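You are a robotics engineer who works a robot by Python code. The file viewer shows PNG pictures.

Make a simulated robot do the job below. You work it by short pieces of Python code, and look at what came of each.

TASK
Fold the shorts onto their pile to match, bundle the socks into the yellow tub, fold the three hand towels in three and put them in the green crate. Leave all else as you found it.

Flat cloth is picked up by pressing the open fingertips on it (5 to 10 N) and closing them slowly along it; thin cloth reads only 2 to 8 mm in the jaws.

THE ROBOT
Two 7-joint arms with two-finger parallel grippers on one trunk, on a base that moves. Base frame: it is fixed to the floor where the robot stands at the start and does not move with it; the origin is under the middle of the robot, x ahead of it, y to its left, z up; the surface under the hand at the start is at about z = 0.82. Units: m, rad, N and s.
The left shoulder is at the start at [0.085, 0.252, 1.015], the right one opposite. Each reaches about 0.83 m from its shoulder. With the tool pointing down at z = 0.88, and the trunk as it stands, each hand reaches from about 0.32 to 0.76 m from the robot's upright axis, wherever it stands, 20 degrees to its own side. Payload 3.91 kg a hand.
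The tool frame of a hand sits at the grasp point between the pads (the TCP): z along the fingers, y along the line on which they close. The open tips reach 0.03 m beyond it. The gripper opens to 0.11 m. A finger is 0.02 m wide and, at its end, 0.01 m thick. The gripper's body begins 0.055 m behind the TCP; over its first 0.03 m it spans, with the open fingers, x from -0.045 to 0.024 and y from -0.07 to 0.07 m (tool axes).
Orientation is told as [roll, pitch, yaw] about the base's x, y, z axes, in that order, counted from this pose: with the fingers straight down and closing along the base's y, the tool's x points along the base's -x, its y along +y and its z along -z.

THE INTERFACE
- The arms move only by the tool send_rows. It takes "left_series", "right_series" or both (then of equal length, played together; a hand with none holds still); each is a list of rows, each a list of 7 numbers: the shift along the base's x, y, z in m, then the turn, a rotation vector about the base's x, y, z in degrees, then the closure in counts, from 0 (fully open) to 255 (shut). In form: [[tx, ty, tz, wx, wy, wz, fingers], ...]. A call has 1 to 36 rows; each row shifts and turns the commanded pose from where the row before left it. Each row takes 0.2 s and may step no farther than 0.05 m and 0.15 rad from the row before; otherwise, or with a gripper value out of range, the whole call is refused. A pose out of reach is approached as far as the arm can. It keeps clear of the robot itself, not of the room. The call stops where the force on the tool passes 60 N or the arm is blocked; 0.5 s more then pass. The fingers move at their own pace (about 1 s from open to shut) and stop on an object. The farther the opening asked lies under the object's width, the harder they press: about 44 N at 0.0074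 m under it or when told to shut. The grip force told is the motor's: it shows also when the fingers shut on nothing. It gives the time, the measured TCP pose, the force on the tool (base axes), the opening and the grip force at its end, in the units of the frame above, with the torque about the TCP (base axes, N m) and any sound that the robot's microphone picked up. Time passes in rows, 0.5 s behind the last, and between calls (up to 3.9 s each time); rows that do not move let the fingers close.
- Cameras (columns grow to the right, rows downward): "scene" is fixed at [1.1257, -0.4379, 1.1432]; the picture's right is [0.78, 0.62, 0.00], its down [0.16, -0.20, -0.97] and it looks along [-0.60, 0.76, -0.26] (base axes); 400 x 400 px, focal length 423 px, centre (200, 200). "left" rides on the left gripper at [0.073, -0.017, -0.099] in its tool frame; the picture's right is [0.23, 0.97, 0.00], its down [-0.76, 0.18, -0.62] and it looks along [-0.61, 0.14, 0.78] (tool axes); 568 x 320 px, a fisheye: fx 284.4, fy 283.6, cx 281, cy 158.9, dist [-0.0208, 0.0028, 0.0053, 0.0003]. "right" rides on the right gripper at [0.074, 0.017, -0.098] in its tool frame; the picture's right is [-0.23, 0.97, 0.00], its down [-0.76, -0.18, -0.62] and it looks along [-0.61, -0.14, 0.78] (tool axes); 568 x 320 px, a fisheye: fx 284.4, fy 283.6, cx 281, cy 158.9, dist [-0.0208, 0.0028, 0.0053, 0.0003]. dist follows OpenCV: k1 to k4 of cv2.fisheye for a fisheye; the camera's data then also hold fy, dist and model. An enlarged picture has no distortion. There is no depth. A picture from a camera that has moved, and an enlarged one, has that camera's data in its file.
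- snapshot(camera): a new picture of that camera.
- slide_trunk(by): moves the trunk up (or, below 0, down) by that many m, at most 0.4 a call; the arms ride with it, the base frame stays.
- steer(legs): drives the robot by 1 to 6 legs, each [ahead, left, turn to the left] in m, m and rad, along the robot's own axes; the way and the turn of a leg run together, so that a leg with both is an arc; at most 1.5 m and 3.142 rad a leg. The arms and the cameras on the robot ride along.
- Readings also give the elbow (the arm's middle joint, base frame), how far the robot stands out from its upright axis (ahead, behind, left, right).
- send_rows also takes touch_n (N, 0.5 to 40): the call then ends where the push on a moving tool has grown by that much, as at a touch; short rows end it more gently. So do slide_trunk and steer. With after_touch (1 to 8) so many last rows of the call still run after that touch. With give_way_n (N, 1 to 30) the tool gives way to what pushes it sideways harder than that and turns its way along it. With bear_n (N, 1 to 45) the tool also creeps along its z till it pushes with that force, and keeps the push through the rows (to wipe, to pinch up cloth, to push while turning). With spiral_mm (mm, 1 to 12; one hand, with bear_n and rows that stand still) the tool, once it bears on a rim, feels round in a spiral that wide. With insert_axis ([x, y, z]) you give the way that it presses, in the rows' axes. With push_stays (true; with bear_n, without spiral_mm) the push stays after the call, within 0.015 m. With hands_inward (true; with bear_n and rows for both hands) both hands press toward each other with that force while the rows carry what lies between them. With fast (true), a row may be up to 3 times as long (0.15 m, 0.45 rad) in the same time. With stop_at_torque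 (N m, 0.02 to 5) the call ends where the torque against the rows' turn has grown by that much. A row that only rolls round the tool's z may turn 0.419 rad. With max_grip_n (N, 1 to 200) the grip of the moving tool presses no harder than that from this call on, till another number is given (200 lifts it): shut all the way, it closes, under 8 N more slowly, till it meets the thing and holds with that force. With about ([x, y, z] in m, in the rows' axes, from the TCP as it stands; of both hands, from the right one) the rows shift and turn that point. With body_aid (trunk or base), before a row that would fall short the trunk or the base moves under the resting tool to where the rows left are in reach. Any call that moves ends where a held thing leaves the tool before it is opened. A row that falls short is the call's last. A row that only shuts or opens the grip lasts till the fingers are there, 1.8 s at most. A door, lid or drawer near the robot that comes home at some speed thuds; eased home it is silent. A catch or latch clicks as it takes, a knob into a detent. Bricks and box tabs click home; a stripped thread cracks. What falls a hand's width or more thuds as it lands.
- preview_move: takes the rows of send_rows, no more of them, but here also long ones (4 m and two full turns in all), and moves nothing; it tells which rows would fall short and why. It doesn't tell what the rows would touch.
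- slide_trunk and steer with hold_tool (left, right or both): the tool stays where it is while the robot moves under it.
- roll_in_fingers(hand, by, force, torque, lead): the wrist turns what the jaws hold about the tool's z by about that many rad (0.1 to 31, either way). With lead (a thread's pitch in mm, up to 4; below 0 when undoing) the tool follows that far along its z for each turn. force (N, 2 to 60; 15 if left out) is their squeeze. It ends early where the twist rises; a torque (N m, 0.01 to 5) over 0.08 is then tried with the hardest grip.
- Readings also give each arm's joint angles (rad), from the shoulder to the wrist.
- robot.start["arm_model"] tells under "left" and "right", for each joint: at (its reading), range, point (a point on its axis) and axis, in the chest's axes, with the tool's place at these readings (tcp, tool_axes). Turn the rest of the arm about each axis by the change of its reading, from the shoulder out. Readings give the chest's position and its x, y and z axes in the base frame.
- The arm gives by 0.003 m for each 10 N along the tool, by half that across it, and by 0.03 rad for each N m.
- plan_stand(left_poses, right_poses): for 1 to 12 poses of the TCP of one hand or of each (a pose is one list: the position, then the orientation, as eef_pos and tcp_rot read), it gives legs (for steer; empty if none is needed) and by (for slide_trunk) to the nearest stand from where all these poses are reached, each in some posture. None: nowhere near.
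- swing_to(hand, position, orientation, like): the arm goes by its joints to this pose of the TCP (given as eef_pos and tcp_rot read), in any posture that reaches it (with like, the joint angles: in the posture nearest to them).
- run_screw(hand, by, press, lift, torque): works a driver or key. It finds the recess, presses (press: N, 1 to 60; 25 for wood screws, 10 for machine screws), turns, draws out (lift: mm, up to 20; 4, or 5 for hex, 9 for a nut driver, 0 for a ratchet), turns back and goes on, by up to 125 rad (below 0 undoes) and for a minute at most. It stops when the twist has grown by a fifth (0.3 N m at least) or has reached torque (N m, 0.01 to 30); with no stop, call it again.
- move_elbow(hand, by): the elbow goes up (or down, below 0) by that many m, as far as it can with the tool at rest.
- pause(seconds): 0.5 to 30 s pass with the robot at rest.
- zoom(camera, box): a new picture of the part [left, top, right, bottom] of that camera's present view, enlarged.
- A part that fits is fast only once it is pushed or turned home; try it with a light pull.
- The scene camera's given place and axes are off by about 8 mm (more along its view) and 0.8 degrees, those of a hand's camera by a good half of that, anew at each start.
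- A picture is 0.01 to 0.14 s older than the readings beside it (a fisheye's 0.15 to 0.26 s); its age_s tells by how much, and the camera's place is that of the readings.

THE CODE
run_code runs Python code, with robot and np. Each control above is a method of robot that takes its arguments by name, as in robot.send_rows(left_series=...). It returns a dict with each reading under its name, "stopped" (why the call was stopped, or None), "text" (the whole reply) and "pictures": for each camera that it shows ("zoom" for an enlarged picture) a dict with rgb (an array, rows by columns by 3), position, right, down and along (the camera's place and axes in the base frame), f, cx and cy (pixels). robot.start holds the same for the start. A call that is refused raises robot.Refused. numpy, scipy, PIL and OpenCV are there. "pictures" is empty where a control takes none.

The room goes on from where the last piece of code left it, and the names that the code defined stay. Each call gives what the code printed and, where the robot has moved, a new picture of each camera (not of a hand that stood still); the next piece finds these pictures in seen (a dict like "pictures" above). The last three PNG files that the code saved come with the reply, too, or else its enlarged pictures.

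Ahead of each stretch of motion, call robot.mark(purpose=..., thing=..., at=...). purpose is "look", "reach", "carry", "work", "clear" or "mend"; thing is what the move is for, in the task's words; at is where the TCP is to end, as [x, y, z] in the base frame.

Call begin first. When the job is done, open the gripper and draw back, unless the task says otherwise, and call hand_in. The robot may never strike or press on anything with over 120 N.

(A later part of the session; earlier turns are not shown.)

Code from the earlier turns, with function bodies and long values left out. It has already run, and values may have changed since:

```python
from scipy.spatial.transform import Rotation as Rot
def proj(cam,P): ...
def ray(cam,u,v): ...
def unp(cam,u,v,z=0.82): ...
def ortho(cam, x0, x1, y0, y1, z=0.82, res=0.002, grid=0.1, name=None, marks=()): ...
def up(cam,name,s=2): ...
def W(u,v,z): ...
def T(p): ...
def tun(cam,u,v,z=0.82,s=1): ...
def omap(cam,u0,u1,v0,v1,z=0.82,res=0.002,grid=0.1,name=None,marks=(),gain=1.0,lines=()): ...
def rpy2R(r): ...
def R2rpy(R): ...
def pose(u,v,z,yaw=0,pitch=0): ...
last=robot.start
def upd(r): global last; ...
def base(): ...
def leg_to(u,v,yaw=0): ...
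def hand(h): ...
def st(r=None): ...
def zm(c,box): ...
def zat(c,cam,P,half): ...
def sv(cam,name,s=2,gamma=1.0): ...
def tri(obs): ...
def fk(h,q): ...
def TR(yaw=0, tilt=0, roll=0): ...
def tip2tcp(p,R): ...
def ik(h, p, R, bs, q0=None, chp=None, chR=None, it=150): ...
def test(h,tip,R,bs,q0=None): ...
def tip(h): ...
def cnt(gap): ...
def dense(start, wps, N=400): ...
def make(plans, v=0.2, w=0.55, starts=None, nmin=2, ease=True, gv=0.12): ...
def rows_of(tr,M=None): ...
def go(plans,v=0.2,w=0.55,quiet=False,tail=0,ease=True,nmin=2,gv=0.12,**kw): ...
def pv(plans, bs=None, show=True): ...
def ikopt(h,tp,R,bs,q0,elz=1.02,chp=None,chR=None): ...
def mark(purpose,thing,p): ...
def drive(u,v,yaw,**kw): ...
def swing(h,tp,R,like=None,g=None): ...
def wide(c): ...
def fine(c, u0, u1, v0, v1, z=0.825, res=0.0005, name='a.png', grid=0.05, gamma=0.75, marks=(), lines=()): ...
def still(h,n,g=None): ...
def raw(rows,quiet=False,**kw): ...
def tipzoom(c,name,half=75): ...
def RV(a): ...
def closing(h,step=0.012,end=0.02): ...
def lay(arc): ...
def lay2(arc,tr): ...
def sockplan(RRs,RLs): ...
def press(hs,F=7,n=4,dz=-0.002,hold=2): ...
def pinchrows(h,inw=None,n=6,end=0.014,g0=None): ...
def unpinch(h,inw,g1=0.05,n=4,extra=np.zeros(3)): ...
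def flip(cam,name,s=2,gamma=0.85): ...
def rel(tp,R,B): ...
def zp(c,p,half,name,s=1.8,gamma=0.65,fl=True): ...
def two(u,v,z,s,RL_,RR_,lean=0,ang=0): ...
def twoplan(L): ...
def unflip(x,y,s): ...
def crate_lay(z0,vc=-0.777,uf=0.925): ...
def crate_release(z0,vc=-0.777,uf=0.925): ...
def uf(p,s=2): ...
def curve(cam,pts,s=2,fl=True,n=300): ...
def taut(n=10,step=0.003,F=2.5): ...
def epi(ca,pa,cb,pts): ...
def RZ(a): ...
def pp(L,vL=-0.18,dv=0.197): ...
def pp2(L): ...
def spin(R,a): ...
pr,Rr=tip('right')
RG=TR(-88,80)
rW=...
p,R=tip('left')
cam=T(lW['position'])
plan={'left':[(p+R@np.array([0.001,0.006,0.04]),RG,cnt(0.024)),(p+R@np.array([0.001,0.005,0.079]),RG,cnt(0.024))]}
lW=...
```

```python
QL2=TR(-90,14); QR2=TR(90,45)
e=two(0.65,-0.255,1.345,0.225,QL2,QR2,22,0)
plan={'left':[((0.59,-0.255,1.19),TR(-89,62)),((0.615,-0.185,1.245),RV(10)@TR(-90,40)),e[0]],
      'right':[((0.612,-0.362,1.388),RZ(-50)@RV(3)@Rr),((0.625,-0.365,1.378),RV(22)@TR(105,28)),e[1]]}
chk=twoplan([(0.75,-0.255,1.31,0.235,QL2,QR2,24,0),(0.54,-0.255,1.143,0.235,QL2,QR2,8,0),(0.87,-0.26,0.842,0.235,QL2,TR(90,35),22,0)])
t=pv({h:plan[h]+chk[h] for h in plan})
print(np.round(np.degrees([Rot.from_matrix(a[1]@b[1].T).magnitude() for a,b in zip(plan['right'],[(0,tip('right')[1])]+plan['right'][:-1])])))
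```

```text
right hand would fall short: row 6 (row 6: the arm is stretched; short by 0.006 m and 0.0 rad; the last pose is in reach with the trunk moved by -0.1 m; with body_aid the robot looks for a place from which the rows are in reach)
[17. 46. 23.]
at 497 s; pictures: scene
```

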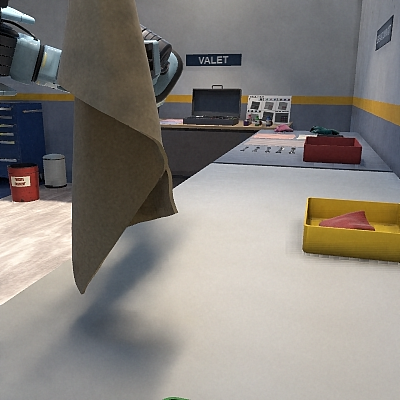

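```python
from scipy.spatial.transform import Slerp
sl=Slerp([0,1],Rot.from_matrix([tip('right')[1],e[1][1]]))
plan['right']=[((0.612,-0.362,1.388),sl(0.3).as_matrix()),((0.625,-0.365,1.378),sl(0.62).as_matrix()),e[1]]
if 'every row' in pv(plan):
    mark('work','hand towels',(0.64,-0.13,1.372))
    go(plan,v=0.12,w=0.5,quiet=True)
    S=taut(n=10,step=0.002,F=1.8)
    sS=zm('scene',[0,0,320,320]); sv(sS,'a.png',2.5,0.7)
    lW=wide('left'); flip(lW,'b.png',1.9,0.7); rW=wide('right'); flip(rW,'c.png',1.9,0.7)
```

```text
every row is in reach
NOTE ["left joints allow a turn about the tool's z of: [2.443, -3.665]", "right joints allow a turn about the tool's z of: [1.047, -5.585]"]
NOTE ["left joints allow a turn about the tool's z of: [2.443, -3.665]", "right joints allow a turn about the tool's z of: [1.047, -5.585]", "stopped in row 5 (right hand): the force on the tool changed by as much as was asked; the commanded pose now lies on the row's line, as far along as the tool got"]
t 502.1 stopped stopped in row 5 (right hand): the force on the tool changed by as much as was asked; the commanded pose now lies on the row's line, as far along as the tool got base [ 0.155 -0.277  0.015] trunk [-0.477, 0.037]
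left [ 0.6392 -0.1294  1.3721] rpy [ 22.5 -12.9 -95.1] F [ 1.3 -1.7  0.3] gap 0.0024 gf 43.8 elbow [0.44 0.13 1.37] q [ 2.33  0.57 -1.26  1.52  1.78 -1.74 -0.57]
right [ 0.6419 -0.3944  1.3645] rpy [-29.6 -41.2 110.2] F [ 1.2  1.7 -0.7] gap 0.0027 gf 43.9 elbow [ 0.41 -0.74  1.35] q [ 2.36  0.78 -1.47  1.63 -0.95  1.16  2.39]
tips {'left': array([ 0.6501, -0.1366,  1.3451]), 'right': array([ 0.6499, -0.3731,  1.3449])}
spacing 0.23658429502178427
at 504 s; pictures: scene, right, left, a.png, b.png, c.png
```

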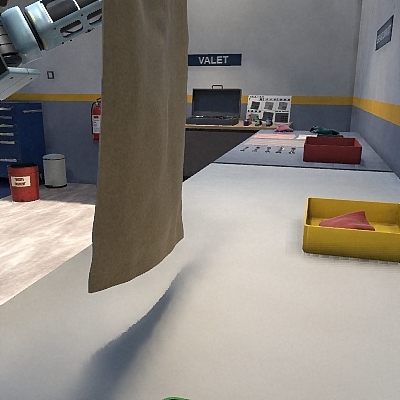

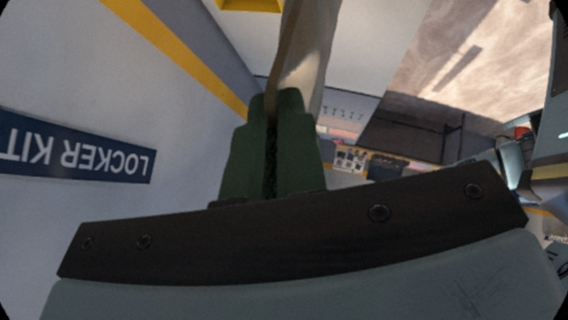

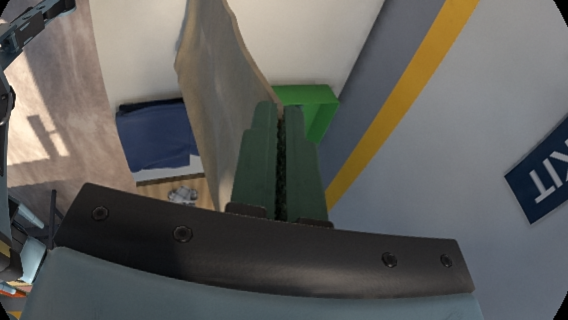

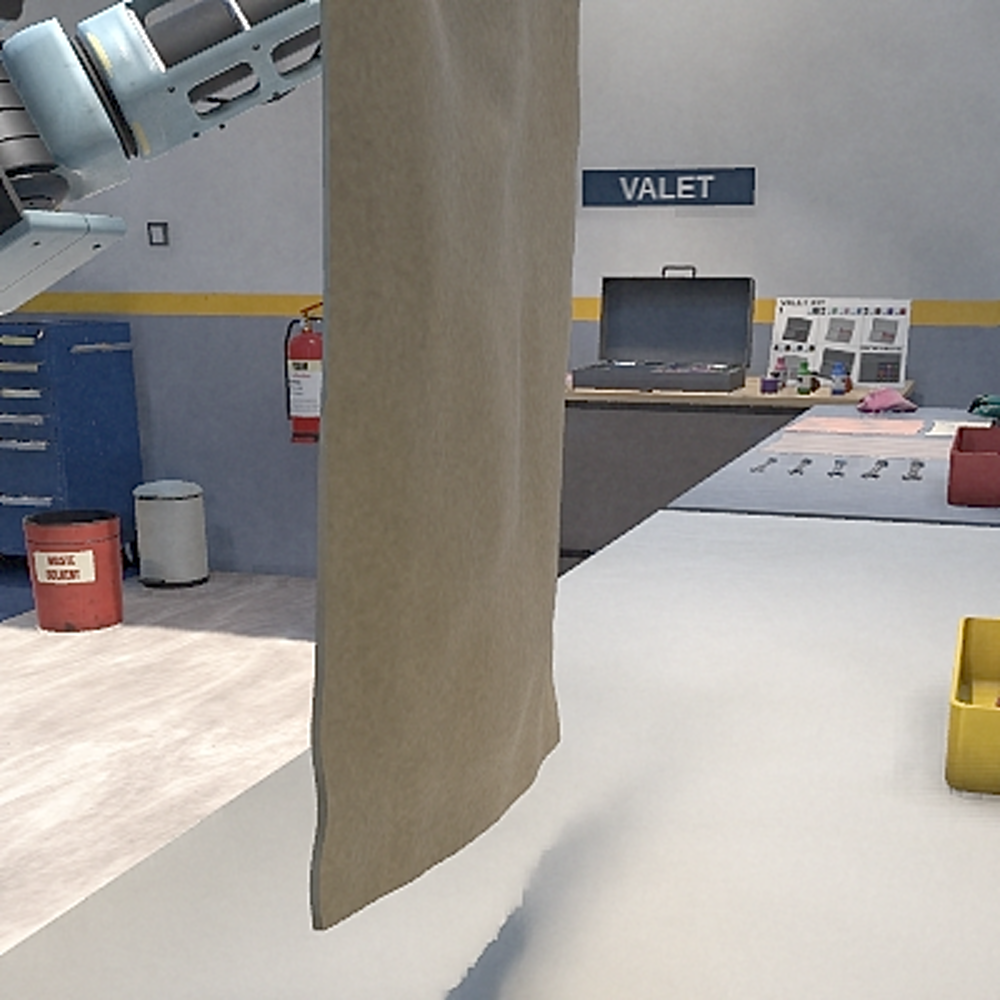

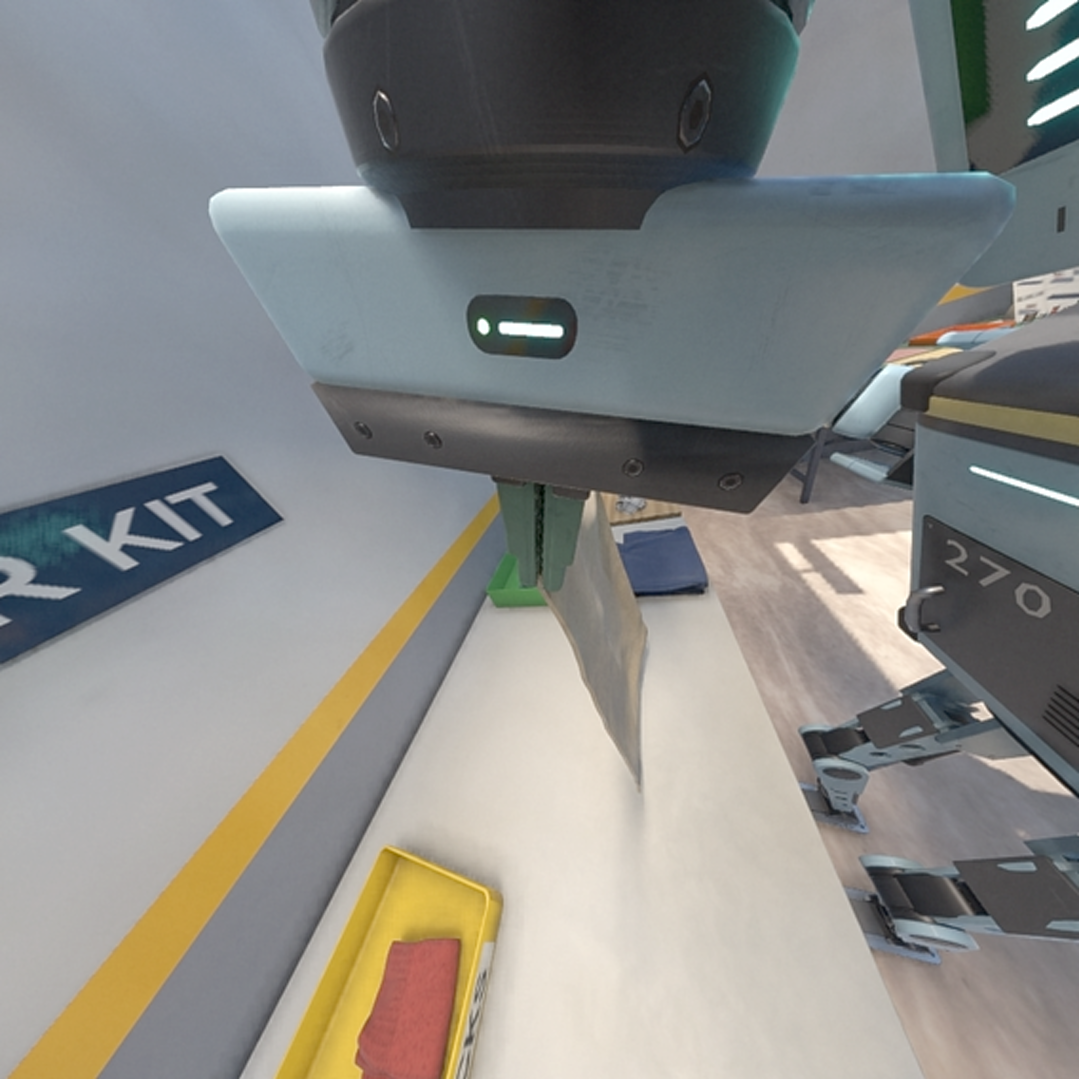

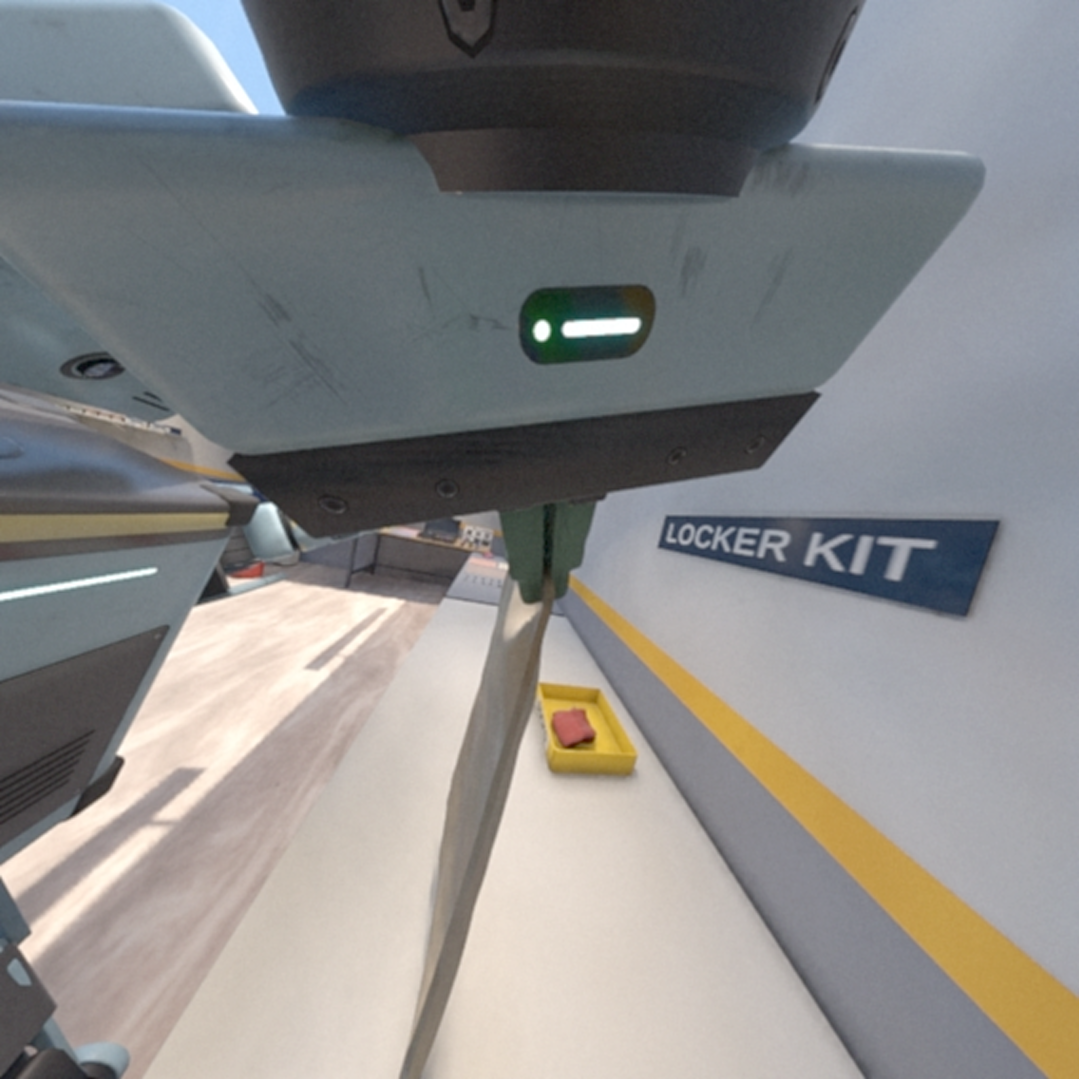

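```python
print(tri([(sS,560/2.5,740/2.5),(lW,*uf((641,790),1.9))]))
cam=T(sS['position']); d=T(ray(sS,320/2.5,930/2.5))
for vv in (-0.39,-0.40,-0.41): print((cam+d*(vv-cam[1])/d[1]).round(3))
```

```text
(array([ 0.6392, -0.1445,  0.8798]), array([0.0018, 0.0018]))
[ 0.615 -0.39   0.879]
[ 0.62  -0.4    0.885]
[ 0.626 -0.41   0.891]
at 504 s; pictures: none, as the robot has not moved
```

```python
S1=0.234; vc=-0.265
plan=twoplan([(0.72,vc,1.31,S1,QL2,QR2,24,0),(0.712,vc,1.268,S1,QL2,QR2,22,0),(0.645,vc,1.226,S1,QL2,QR2,17,0),(0.572,vc,1.186,S1,QL2,QR2,11,0),(0.515,vc,1.144,S1,QL2,QR2,6,0)])
if 'every row' in pv(plan):
    mark('work','hand towels',(0.512,-0.14,1.173))
    go(plan,v=0.11,w=0.4,tail=2)
    sS=zm('scene',[0,150,250,400]); sv(sS,'a.png',2.5,0.7)
    lW=wide('left'); flip(lW,'b.png',1.9,0.7); rW=wide('right'); flip(rW,'c.png',1.9,0.7)
```

```text
every row is in reach
NOTE ['left_mean force: [0.59, -0.37, -0.02]', 'right_mean force: [0.84, 1.1, -0.74]', "left joints allow a turn about the tool's z of: [2.793, -3.491]", "right joints allow a turn about the tool's z of: [0.349, -5.76]"]
rows 20
t 508.9 stopped None base [ 0.155 -0.277  0.015] trunk [-0.477, 0.037]
left [ 0.5109 -0.1405  1.1725] rpy [  6.3 -14.2 -91.6] F [ 0.4 -0.8  0.1] gap 0.0021 gf 43.6 elbow [0.43 0.2  1.28] q [ 2.04  0.81 -1.33  2.21  1.84 -1.53 -0.15]
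right [ 0.5137 -0.4036  1.1652] rpy [ -8.6 -44.4  96.1] F [ 1.5  0.7 -0.6] gap 0.0027 gf 44.5 elbow [ 0.36 -0.81  1.27] q [ 2.13  1.11 -1.62  2.29 -1.1   0.88  2.65]
at 509 s; pictures: scene, right, left, a.png, b.png, c.png
```

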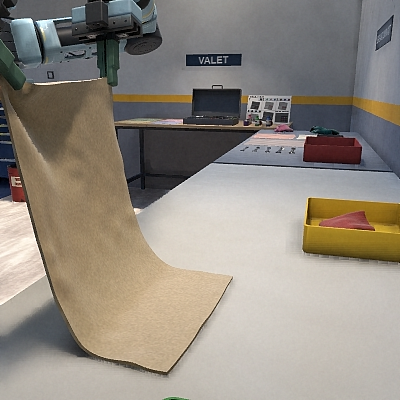

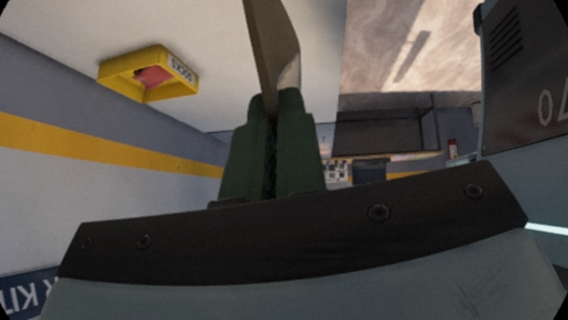

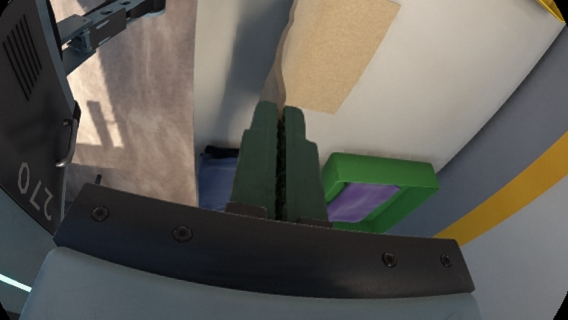

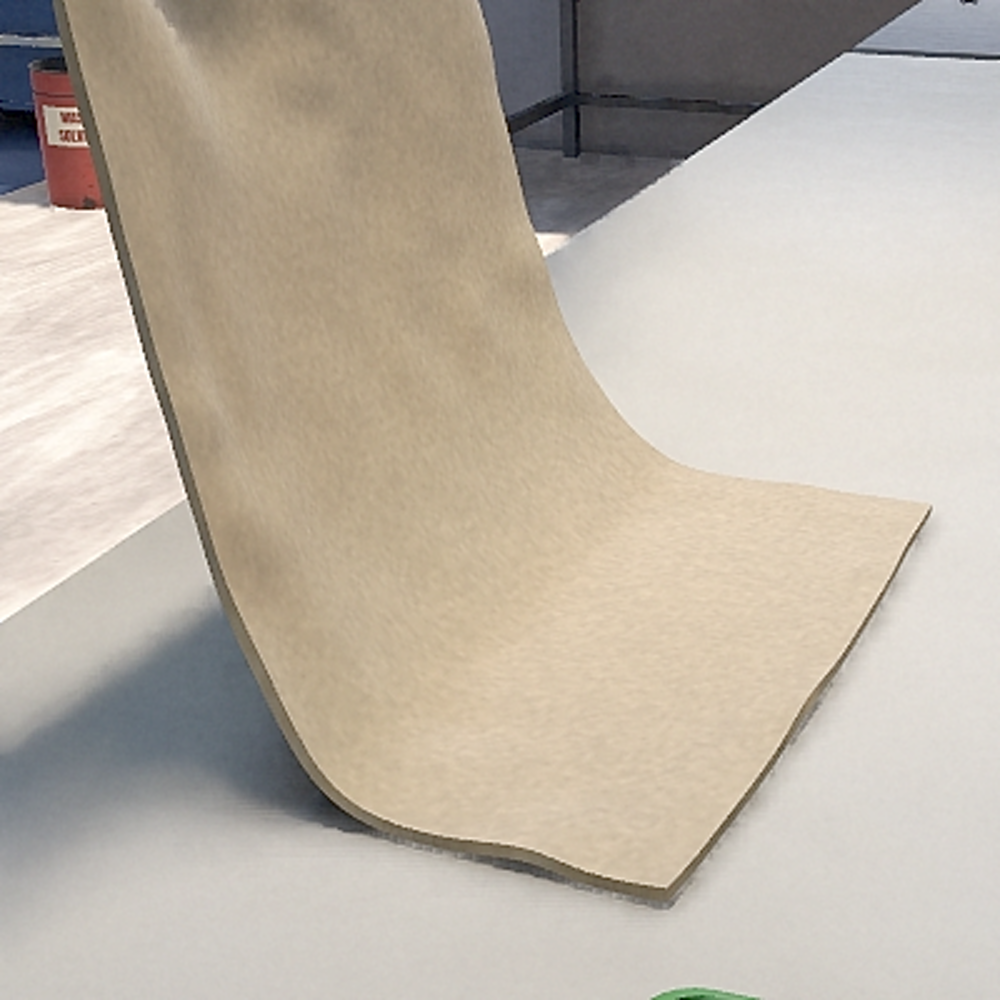

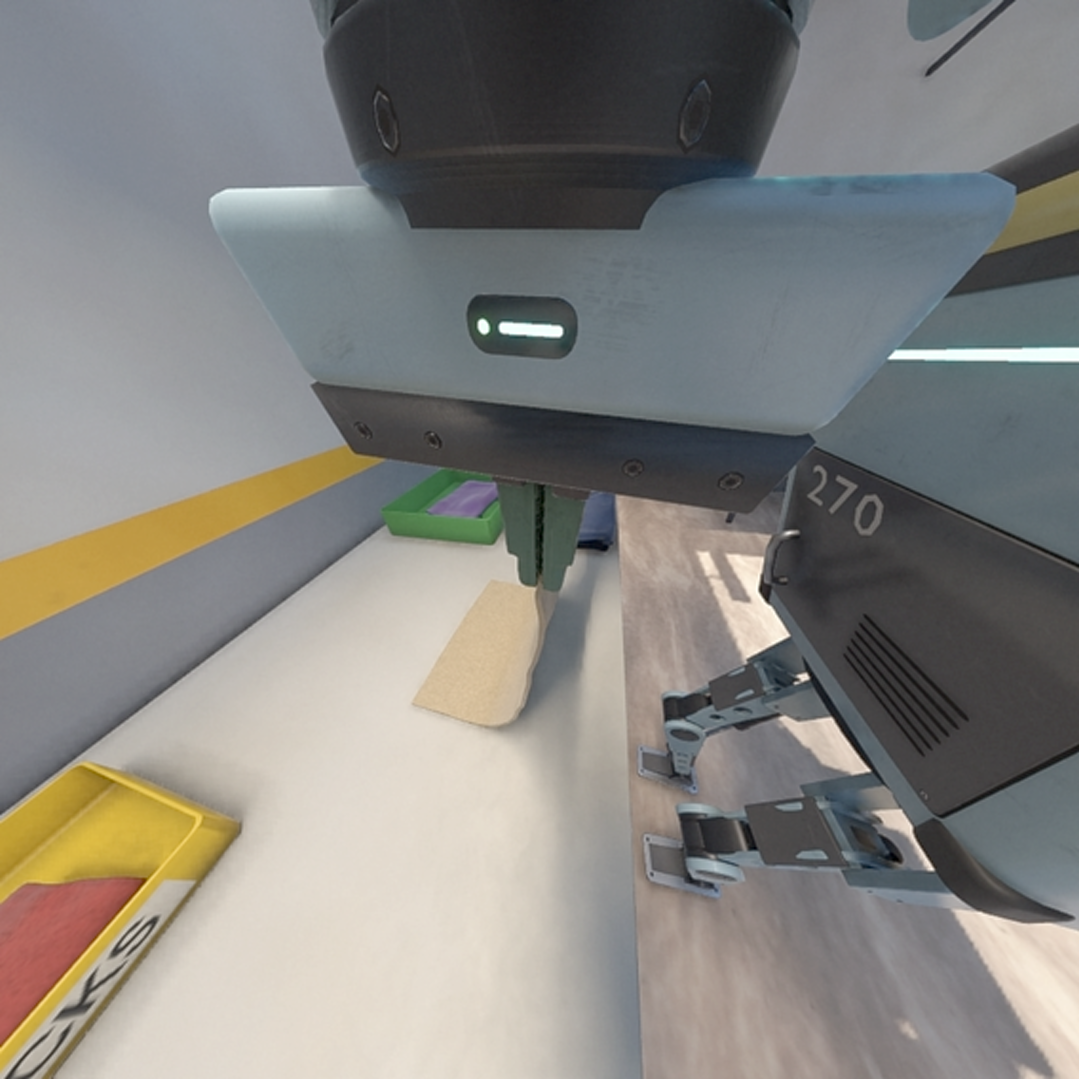

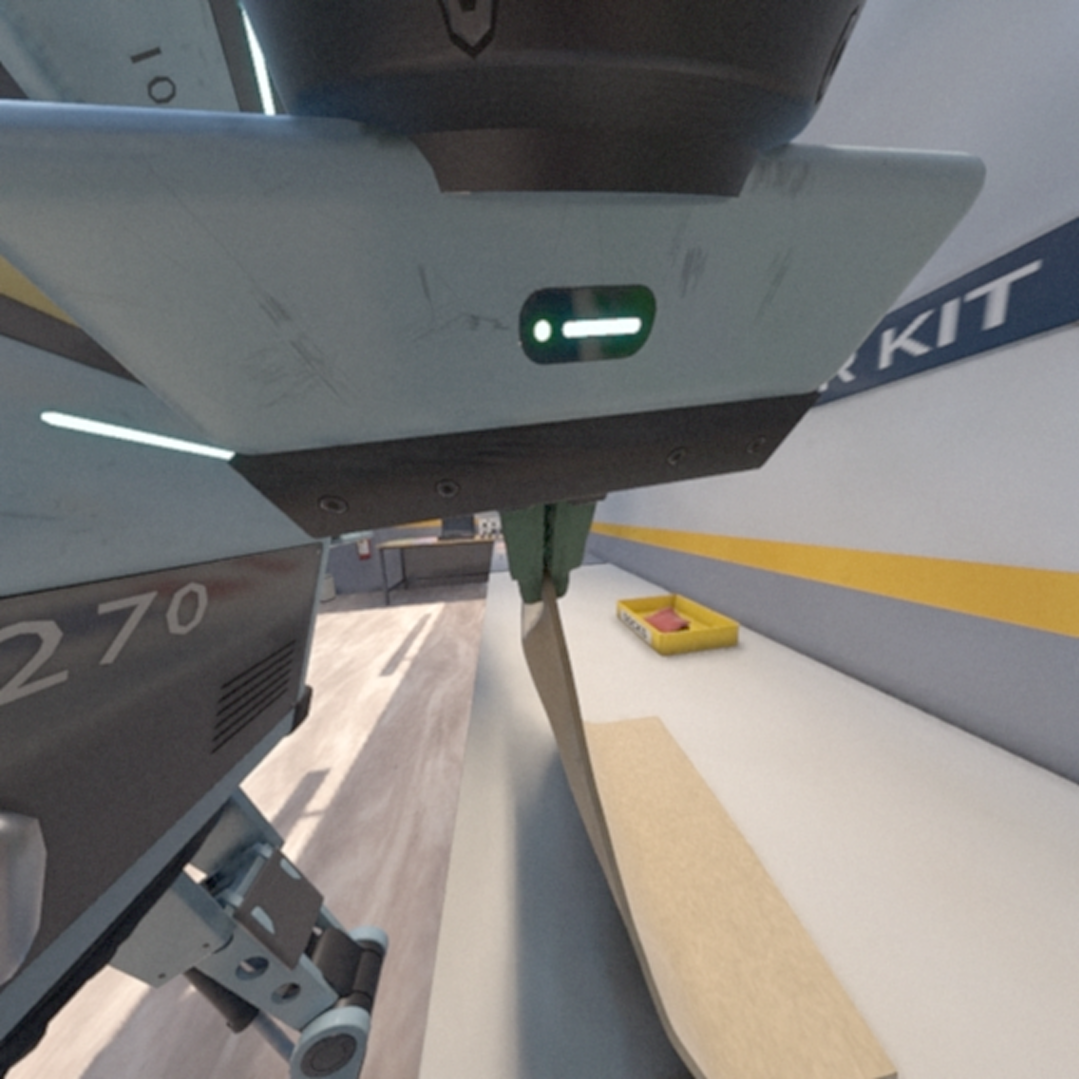

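```python
print('scene L',tun(sS,932,506,0.825,2.5),'R',tun(sS,668,888,0.825,2.5), 'side R',tun(sS,400,827,0.825,2.5),'side L',tun(sS,720,476,0.825,2.5))
print('left L',tun(lW,*uf((413,704),1.9),0.825),'R',tun(lW,*uf((491,581),1.9),0.825),'side',tun(lW,*uf((490,727),1.9),0.825))
print('right L',tun(rW,*uf((659,717),1.9),0.825),'R',tun(rW,*uf((895,1073),1.9),0.825))
for uf_ in (0.87,0.88):
  for ln,tl in ((22,35),(28,35),(26,28)):
    print(uf_,ln,tl,pv(twoplan([(0.74,-0.27,1.036,S1,QL2,TR(90,40),17,0),(uf_,-0.275,0.842,S1,QL2,TR(90,tl),ln,-2)]),show=False)[:150])
```

```text
scene L [ 0.74317157 -0.16811949  0.825     ] R [ 0.72083445 -0.44001032  0.825     ] side R [ 0.63219022 -0.43532648  0.825     ] side L [ 0.64450901 -0.16338041  0.825     ]
left L [ 0.73403376 -0.15737473  0.825     ] R [ 0.71281124 -0.42776696  0.825     ] side [ 0.60522116 -0.15392167  0.825     ]
right L [ 0.73737    -0.17009793  0.825     ] R [ 0.71108357 -0.44101433  0.825     ]
0.87 22 35 every row is in reach
0.87 28 35 every row is in reach
0.87 26 28 every row is in reach
0.88 22 35 left hand would fall short: row 2 (row 2: the arm is stretched; short by 0.015 m and 0.0 rad; the last pose is in reach with the trunk moved by -0.1 m
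0.88 28 35 every row is in reach
0.88 26 28 every row is in reach
at 509 s; pictures: scene
```

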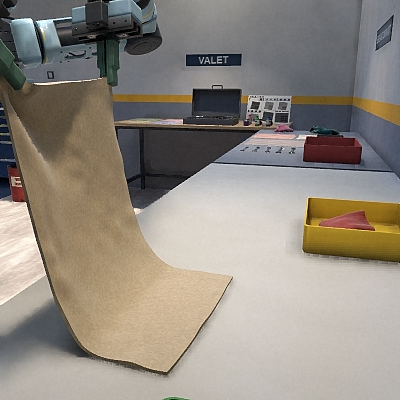

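```python
plan=twoplan([(0.585,-0.276,1.131,S1,QL2,TR(90,44),10,-1.5),(0.65,-0.284,1.108,S1,QL2,TR(90,42),13,-2.5),(0.738,-0.292,1.036,S1,QL2,TR(90,37),17,-3.5),(0.82,-0.298,0.927,S1,QL2,TR(90,29),21,-3.8),(0.8635,-0.301,0.842,S1,QL2,TR(90,22),23,-4)])
if 'every row' in pv(plan):
    mark('work','hand towels',(0.86,-0.177,0.869))
    go(plan,v=0.11,w=0.4,tail=1)
    sS=zm('scene',[20,200,330,400]); sv(sS,'a.png',2.5,0.7)
    lW=wide('left'); flip(lW,'b.png',1.9,0.7); rW=wide('right'); flip(rW,'c.png',1.9,0.7)
    print(T(rW['position']))
```

```text
every row is in reach
NOTE ["left joints allow a turn about the tool's z of: [0.175, -0.175]", "right joints allow a turn about the tool's z of: [1.047, -4.887]"]
rows 25
t 514.4 stopped None base [ 0.155 -0.277  0.015] trunk [-0.477, 0.037]
left [ 0.8588 -0.1765  0.869 ] rpy [ 23.3 -12.7 -99.4] F [ 1.1 -2.5  0.7] gap 0.0021 gf 44.2 elbow [ 0.5  -0.08  1.13] q [ 1.53 -0.08 -1.32  0.2   1.45 -0.89 -1.52]
right [ 0.8431 -0.4276  0.868 ] rpy [-24.5 -20.5  95.1] F [ 1.1  1.9 -0.6] gap 0.0027 gf 43.9 elbow [ 0.5  -0.61  1.14] q [ 1.61  0.33 -1.79  0.8  -1.32  0.68  1.93]
[ 0.79566262 -0.52916737  0.9179    ]
at 514 s; pictures: scene, right, left, a.png, b.png, c.png
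```

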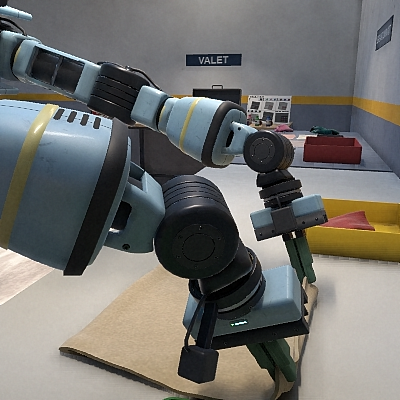

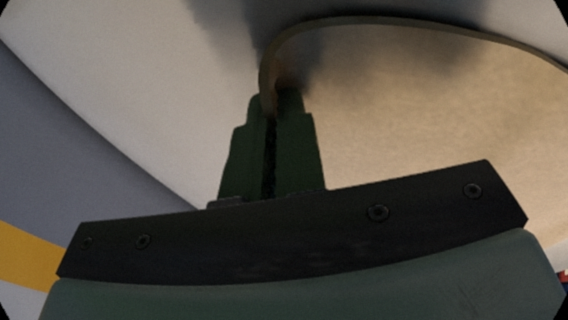

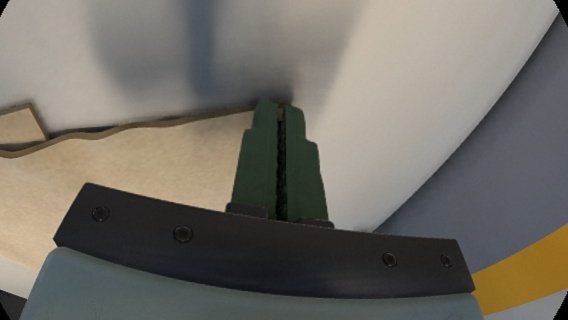

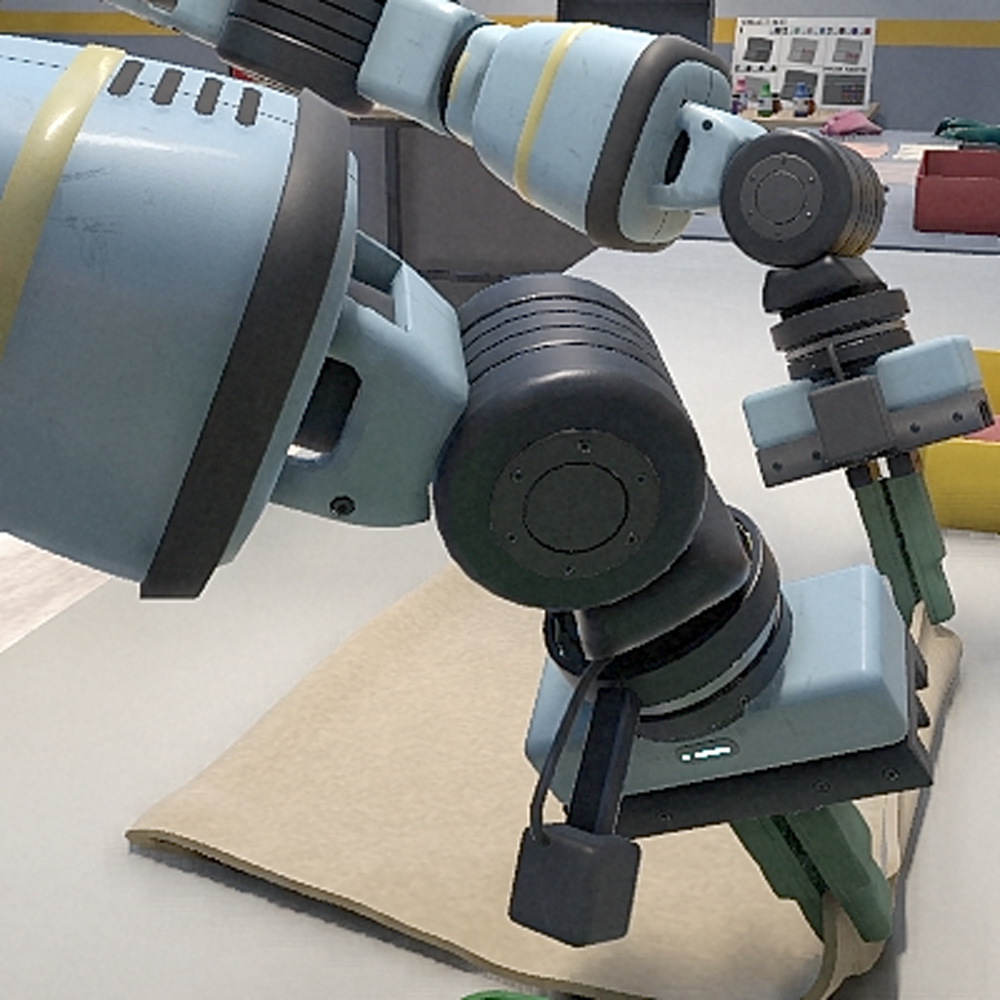

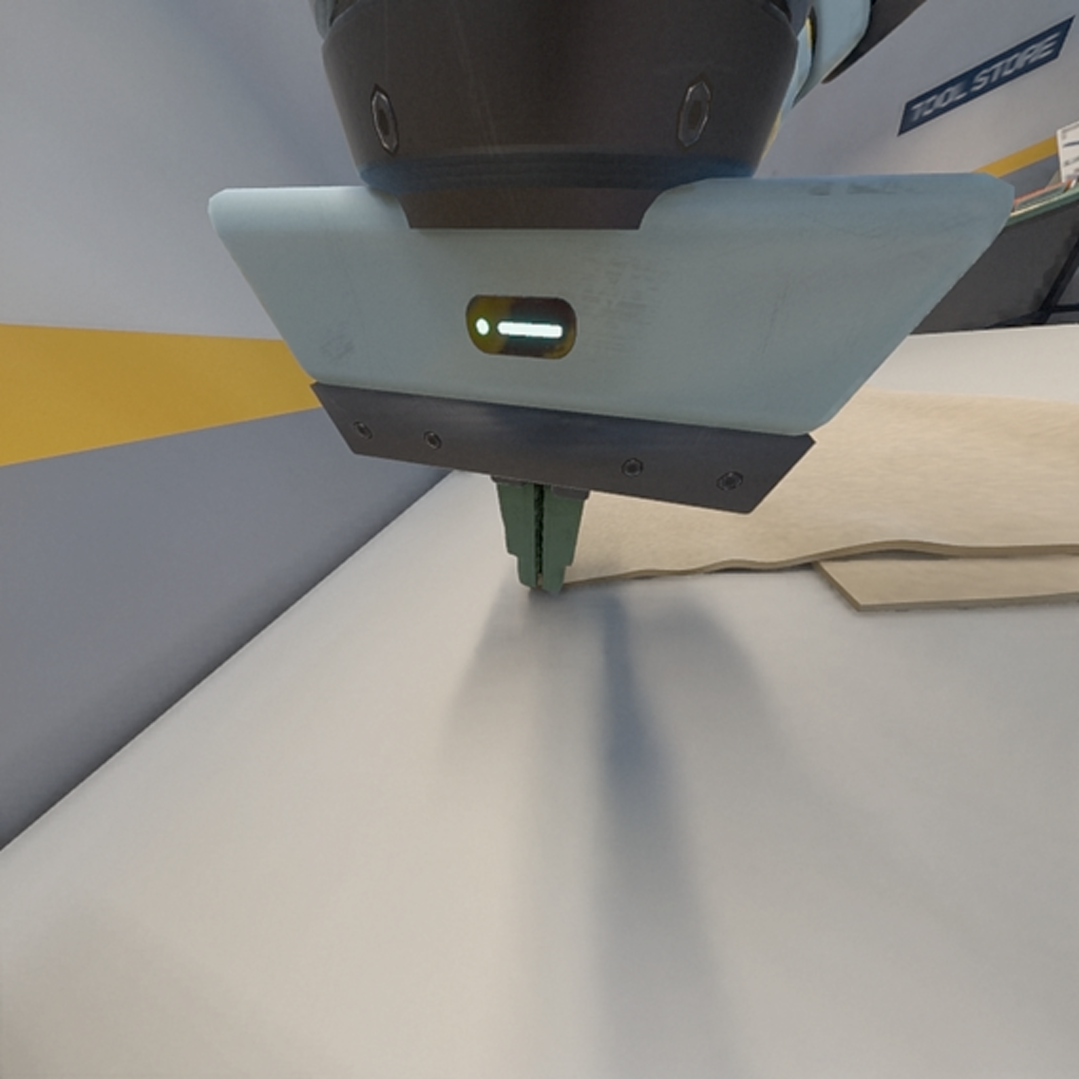

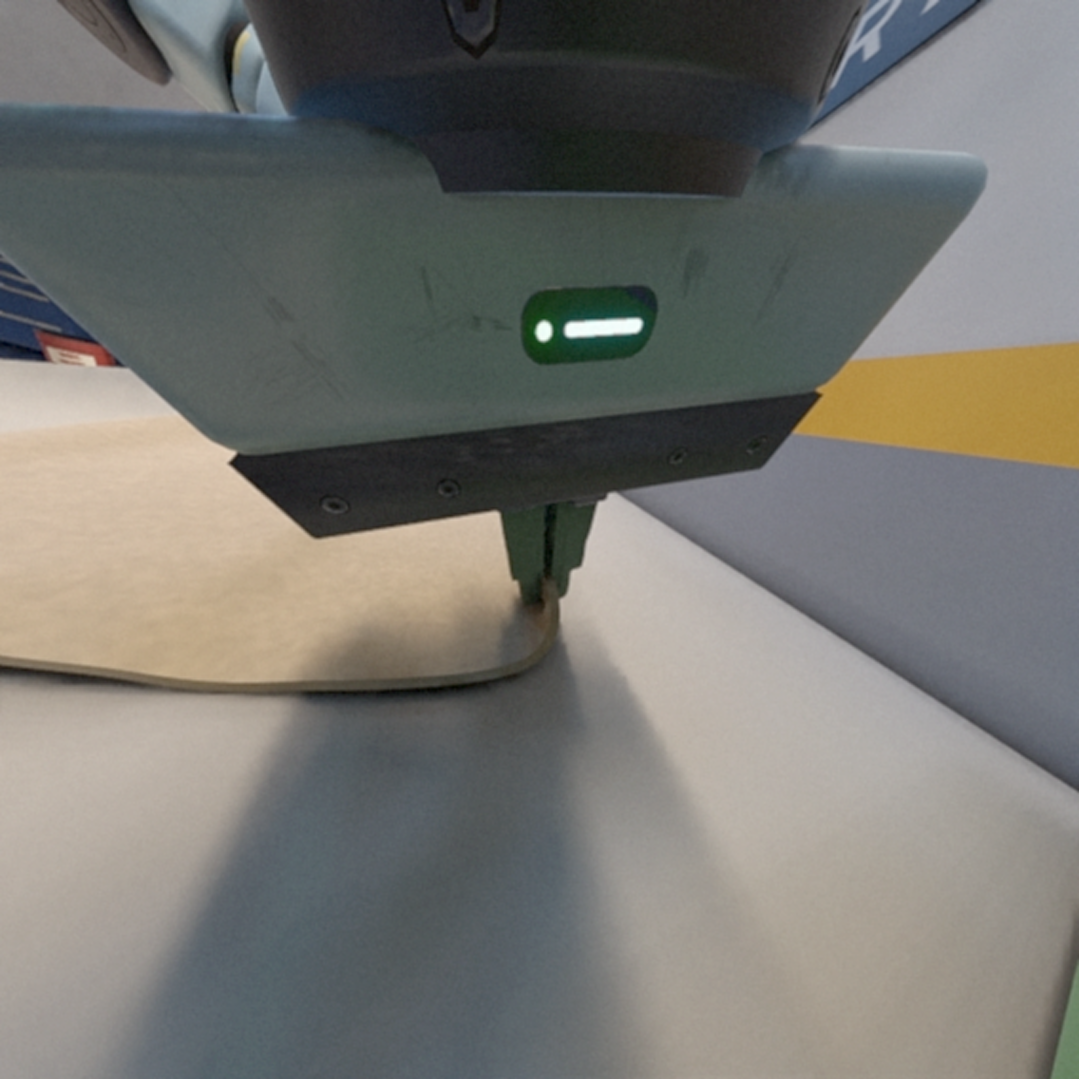

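```python
for q in [(858,606),(1075,595),(818,565),(900,548),(1075,547),(700,568),(600,580)]: print('L',q,tun(lW,*uf(q,1.9),0.827).round(3))
for q in [(0,660),(150,678),(300,686),(450,680),(530,660)]: print('R',q,tun(rW,*uf(q,1.9),0.827).round(3))
for q in [(130,832),(300,895),(450,950),(460,565)]: print('S',q,tun(sS,*q,0.83,2.5).round(3))
fine('left',0.5,0.95,-0.55,-0.1,z=0.827,name='a.png'); fine('right',0.5,0.95,-0.55,-0.1,z=0.827,name='b.png')
```

```text
L (858, 606) [ 0.741 -0.16   0.827]
L (1075, 595) [ 0.691 -0.158  0.827]
L (818, 565) [ 0.74  -0.183  0.827]
L (900, 548) [ 0.71  -0.187  0.827]
L (1075, 547) [ 0.673 -0.177  0.827]
L (700, 568) [ 0.785 -0.191  0.827]
L (600, 580) [ 0.837 -0.191  0.827]
R (0, 660) [ 0.701 -0.455  0.827]
R (150, 678) [ 0.731 -0.461  0.827]
R (300, 686) [ 0.764 -0.467  0.827]
R (450, 680) [ 0.808 -0.468  0.827]
R (530, 660) [ 0.841 -0.461  0.827]
S (130, 832) [ 0.58  -0.439  0.83 ]
S (300, 895) [ 0.66  -0.456  0.83 ]
S (450, 950) [ 0.723 -0.468  0.83 ]
S (460, 565) [ 0.612 -0.167  0.83 ]
at 514 s; pictures: a.png, b.png
```

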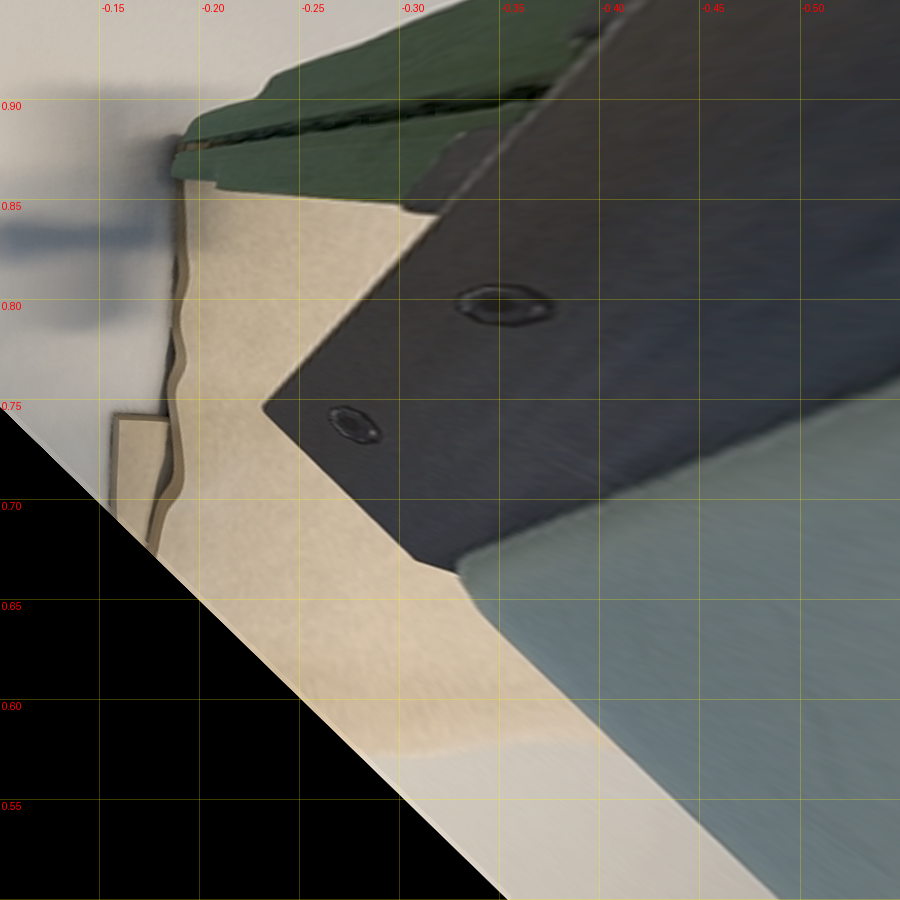

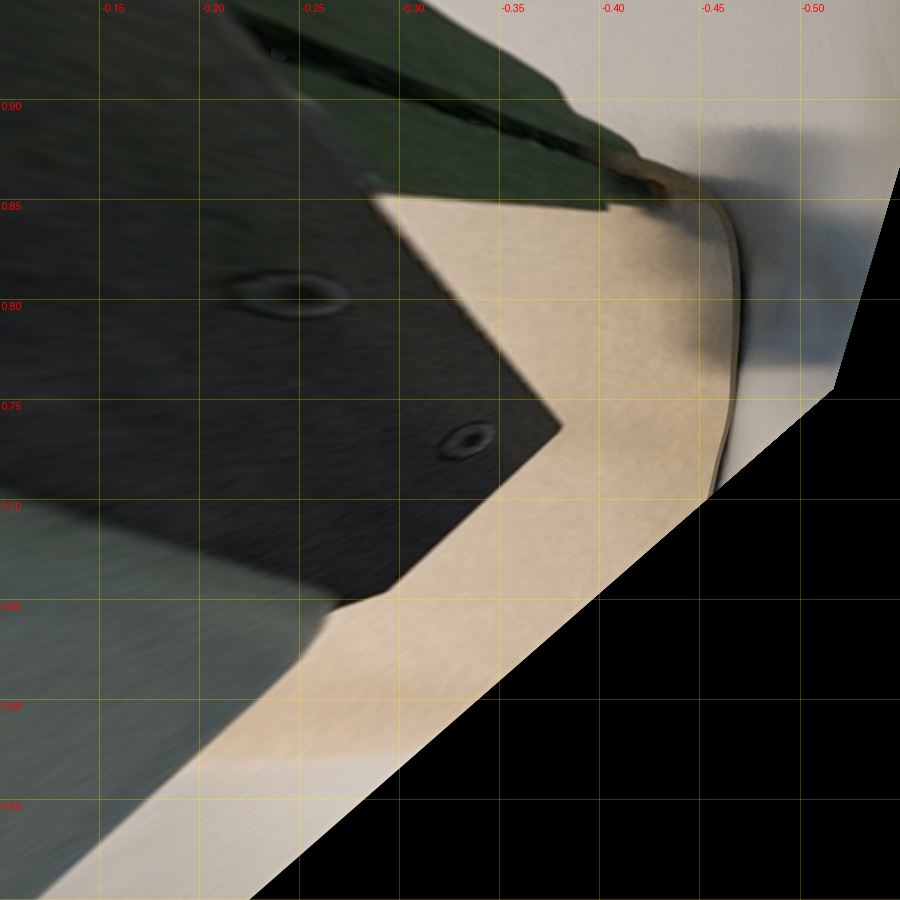

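```python
def wp(u,v,z,tl,ln,ang,dz):
    a,b=two(u,v,z,S1-0.002,QL2,TR(90,tl),ln,ang); return a,((b[0][0],b[0][1],b[0][2]+dz),b[1])
up=[wp(0.825,-0.296,0.935,29,21,-4,0),wp(0.745,-0.282,1.042,37,17,-4,-0.003),wp(0.63,-0.260,1.125,43,12,-4,-0.006)]
dn=[wp(0.655,-0.259,1.108,42,13,-4.5,-0.008),wp(0.738,-0.265,1.036,37,17,-5,-0.006),wp(0.818,-0.271,0.927,29,21,-5.8,-0.003),wp(0.859,-0.275,0.841,24,24,-6,0.002)]
P1={'left':[x[0] for x in up],'right':[x[1] for x in up]}; P2={'left':[x[0] for x in dn],'right':[x[1] for x in dn]}
if 'every row' in pv({h:P1[h]+P2[h] for h in P1}):
    mark('mend','hand towels',(0.86,-0.152,0.868))
    go(P1,v=0.14,w=0.45,quiet=True); go(P2,v=0.12,w=0.45,tail=1)
    sS=zm('scene',[20,200,330,400]); sv(sS,'c.png',2.5,0.7)
    fine('left',0.5,0.95,-0.55,-0.1,z=0.827,name='a.png'); fine('right',0.5,0.95,-0.55,-0.1,z=0.827,name='b.png')
```

```text
every row is in reach
NOTE ["left joints allow a turn about the tool's z of: [2.443, -3.491]", "right joints allow a turn about the tool's z of: [1.047, -5.585]"]
NOTE ["left joints allow a turn about the tool's z of: [1.396, -4.712]", "right joints allow a turn about the tool's z of: [0.873, -5.061]"]
rows 18
t 522.1 stopped None base [ 0.155 -0.276  0.015] trunk [-0.477, 0.037]
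left [ 0.86   -0.1519  0.8678] rpy [  24.3  -12.5 -101.7] F [ 1.2 -1.6  0.8] gap 0.0021 gf 44.5 elbow [ 0.5  -0.04  1.12] q [ 1.51  0.04 -1.39  0.36  1.5  -0.88 -1.51]
right [ 0.8347 -0.4007  0.8684] rpy [-25.5 -21.7  94.4] F [ 1.5  1.1 -0.3] gap 0.0027 gf 43.8 elbow [ 0.5  -0.6   1.14] q [ 1.62  0.32 -1.83  0.88 -1.39  0.62  2.08]
at 522 s; pictures: scene, right, left, c.png, a.png, b.png
```

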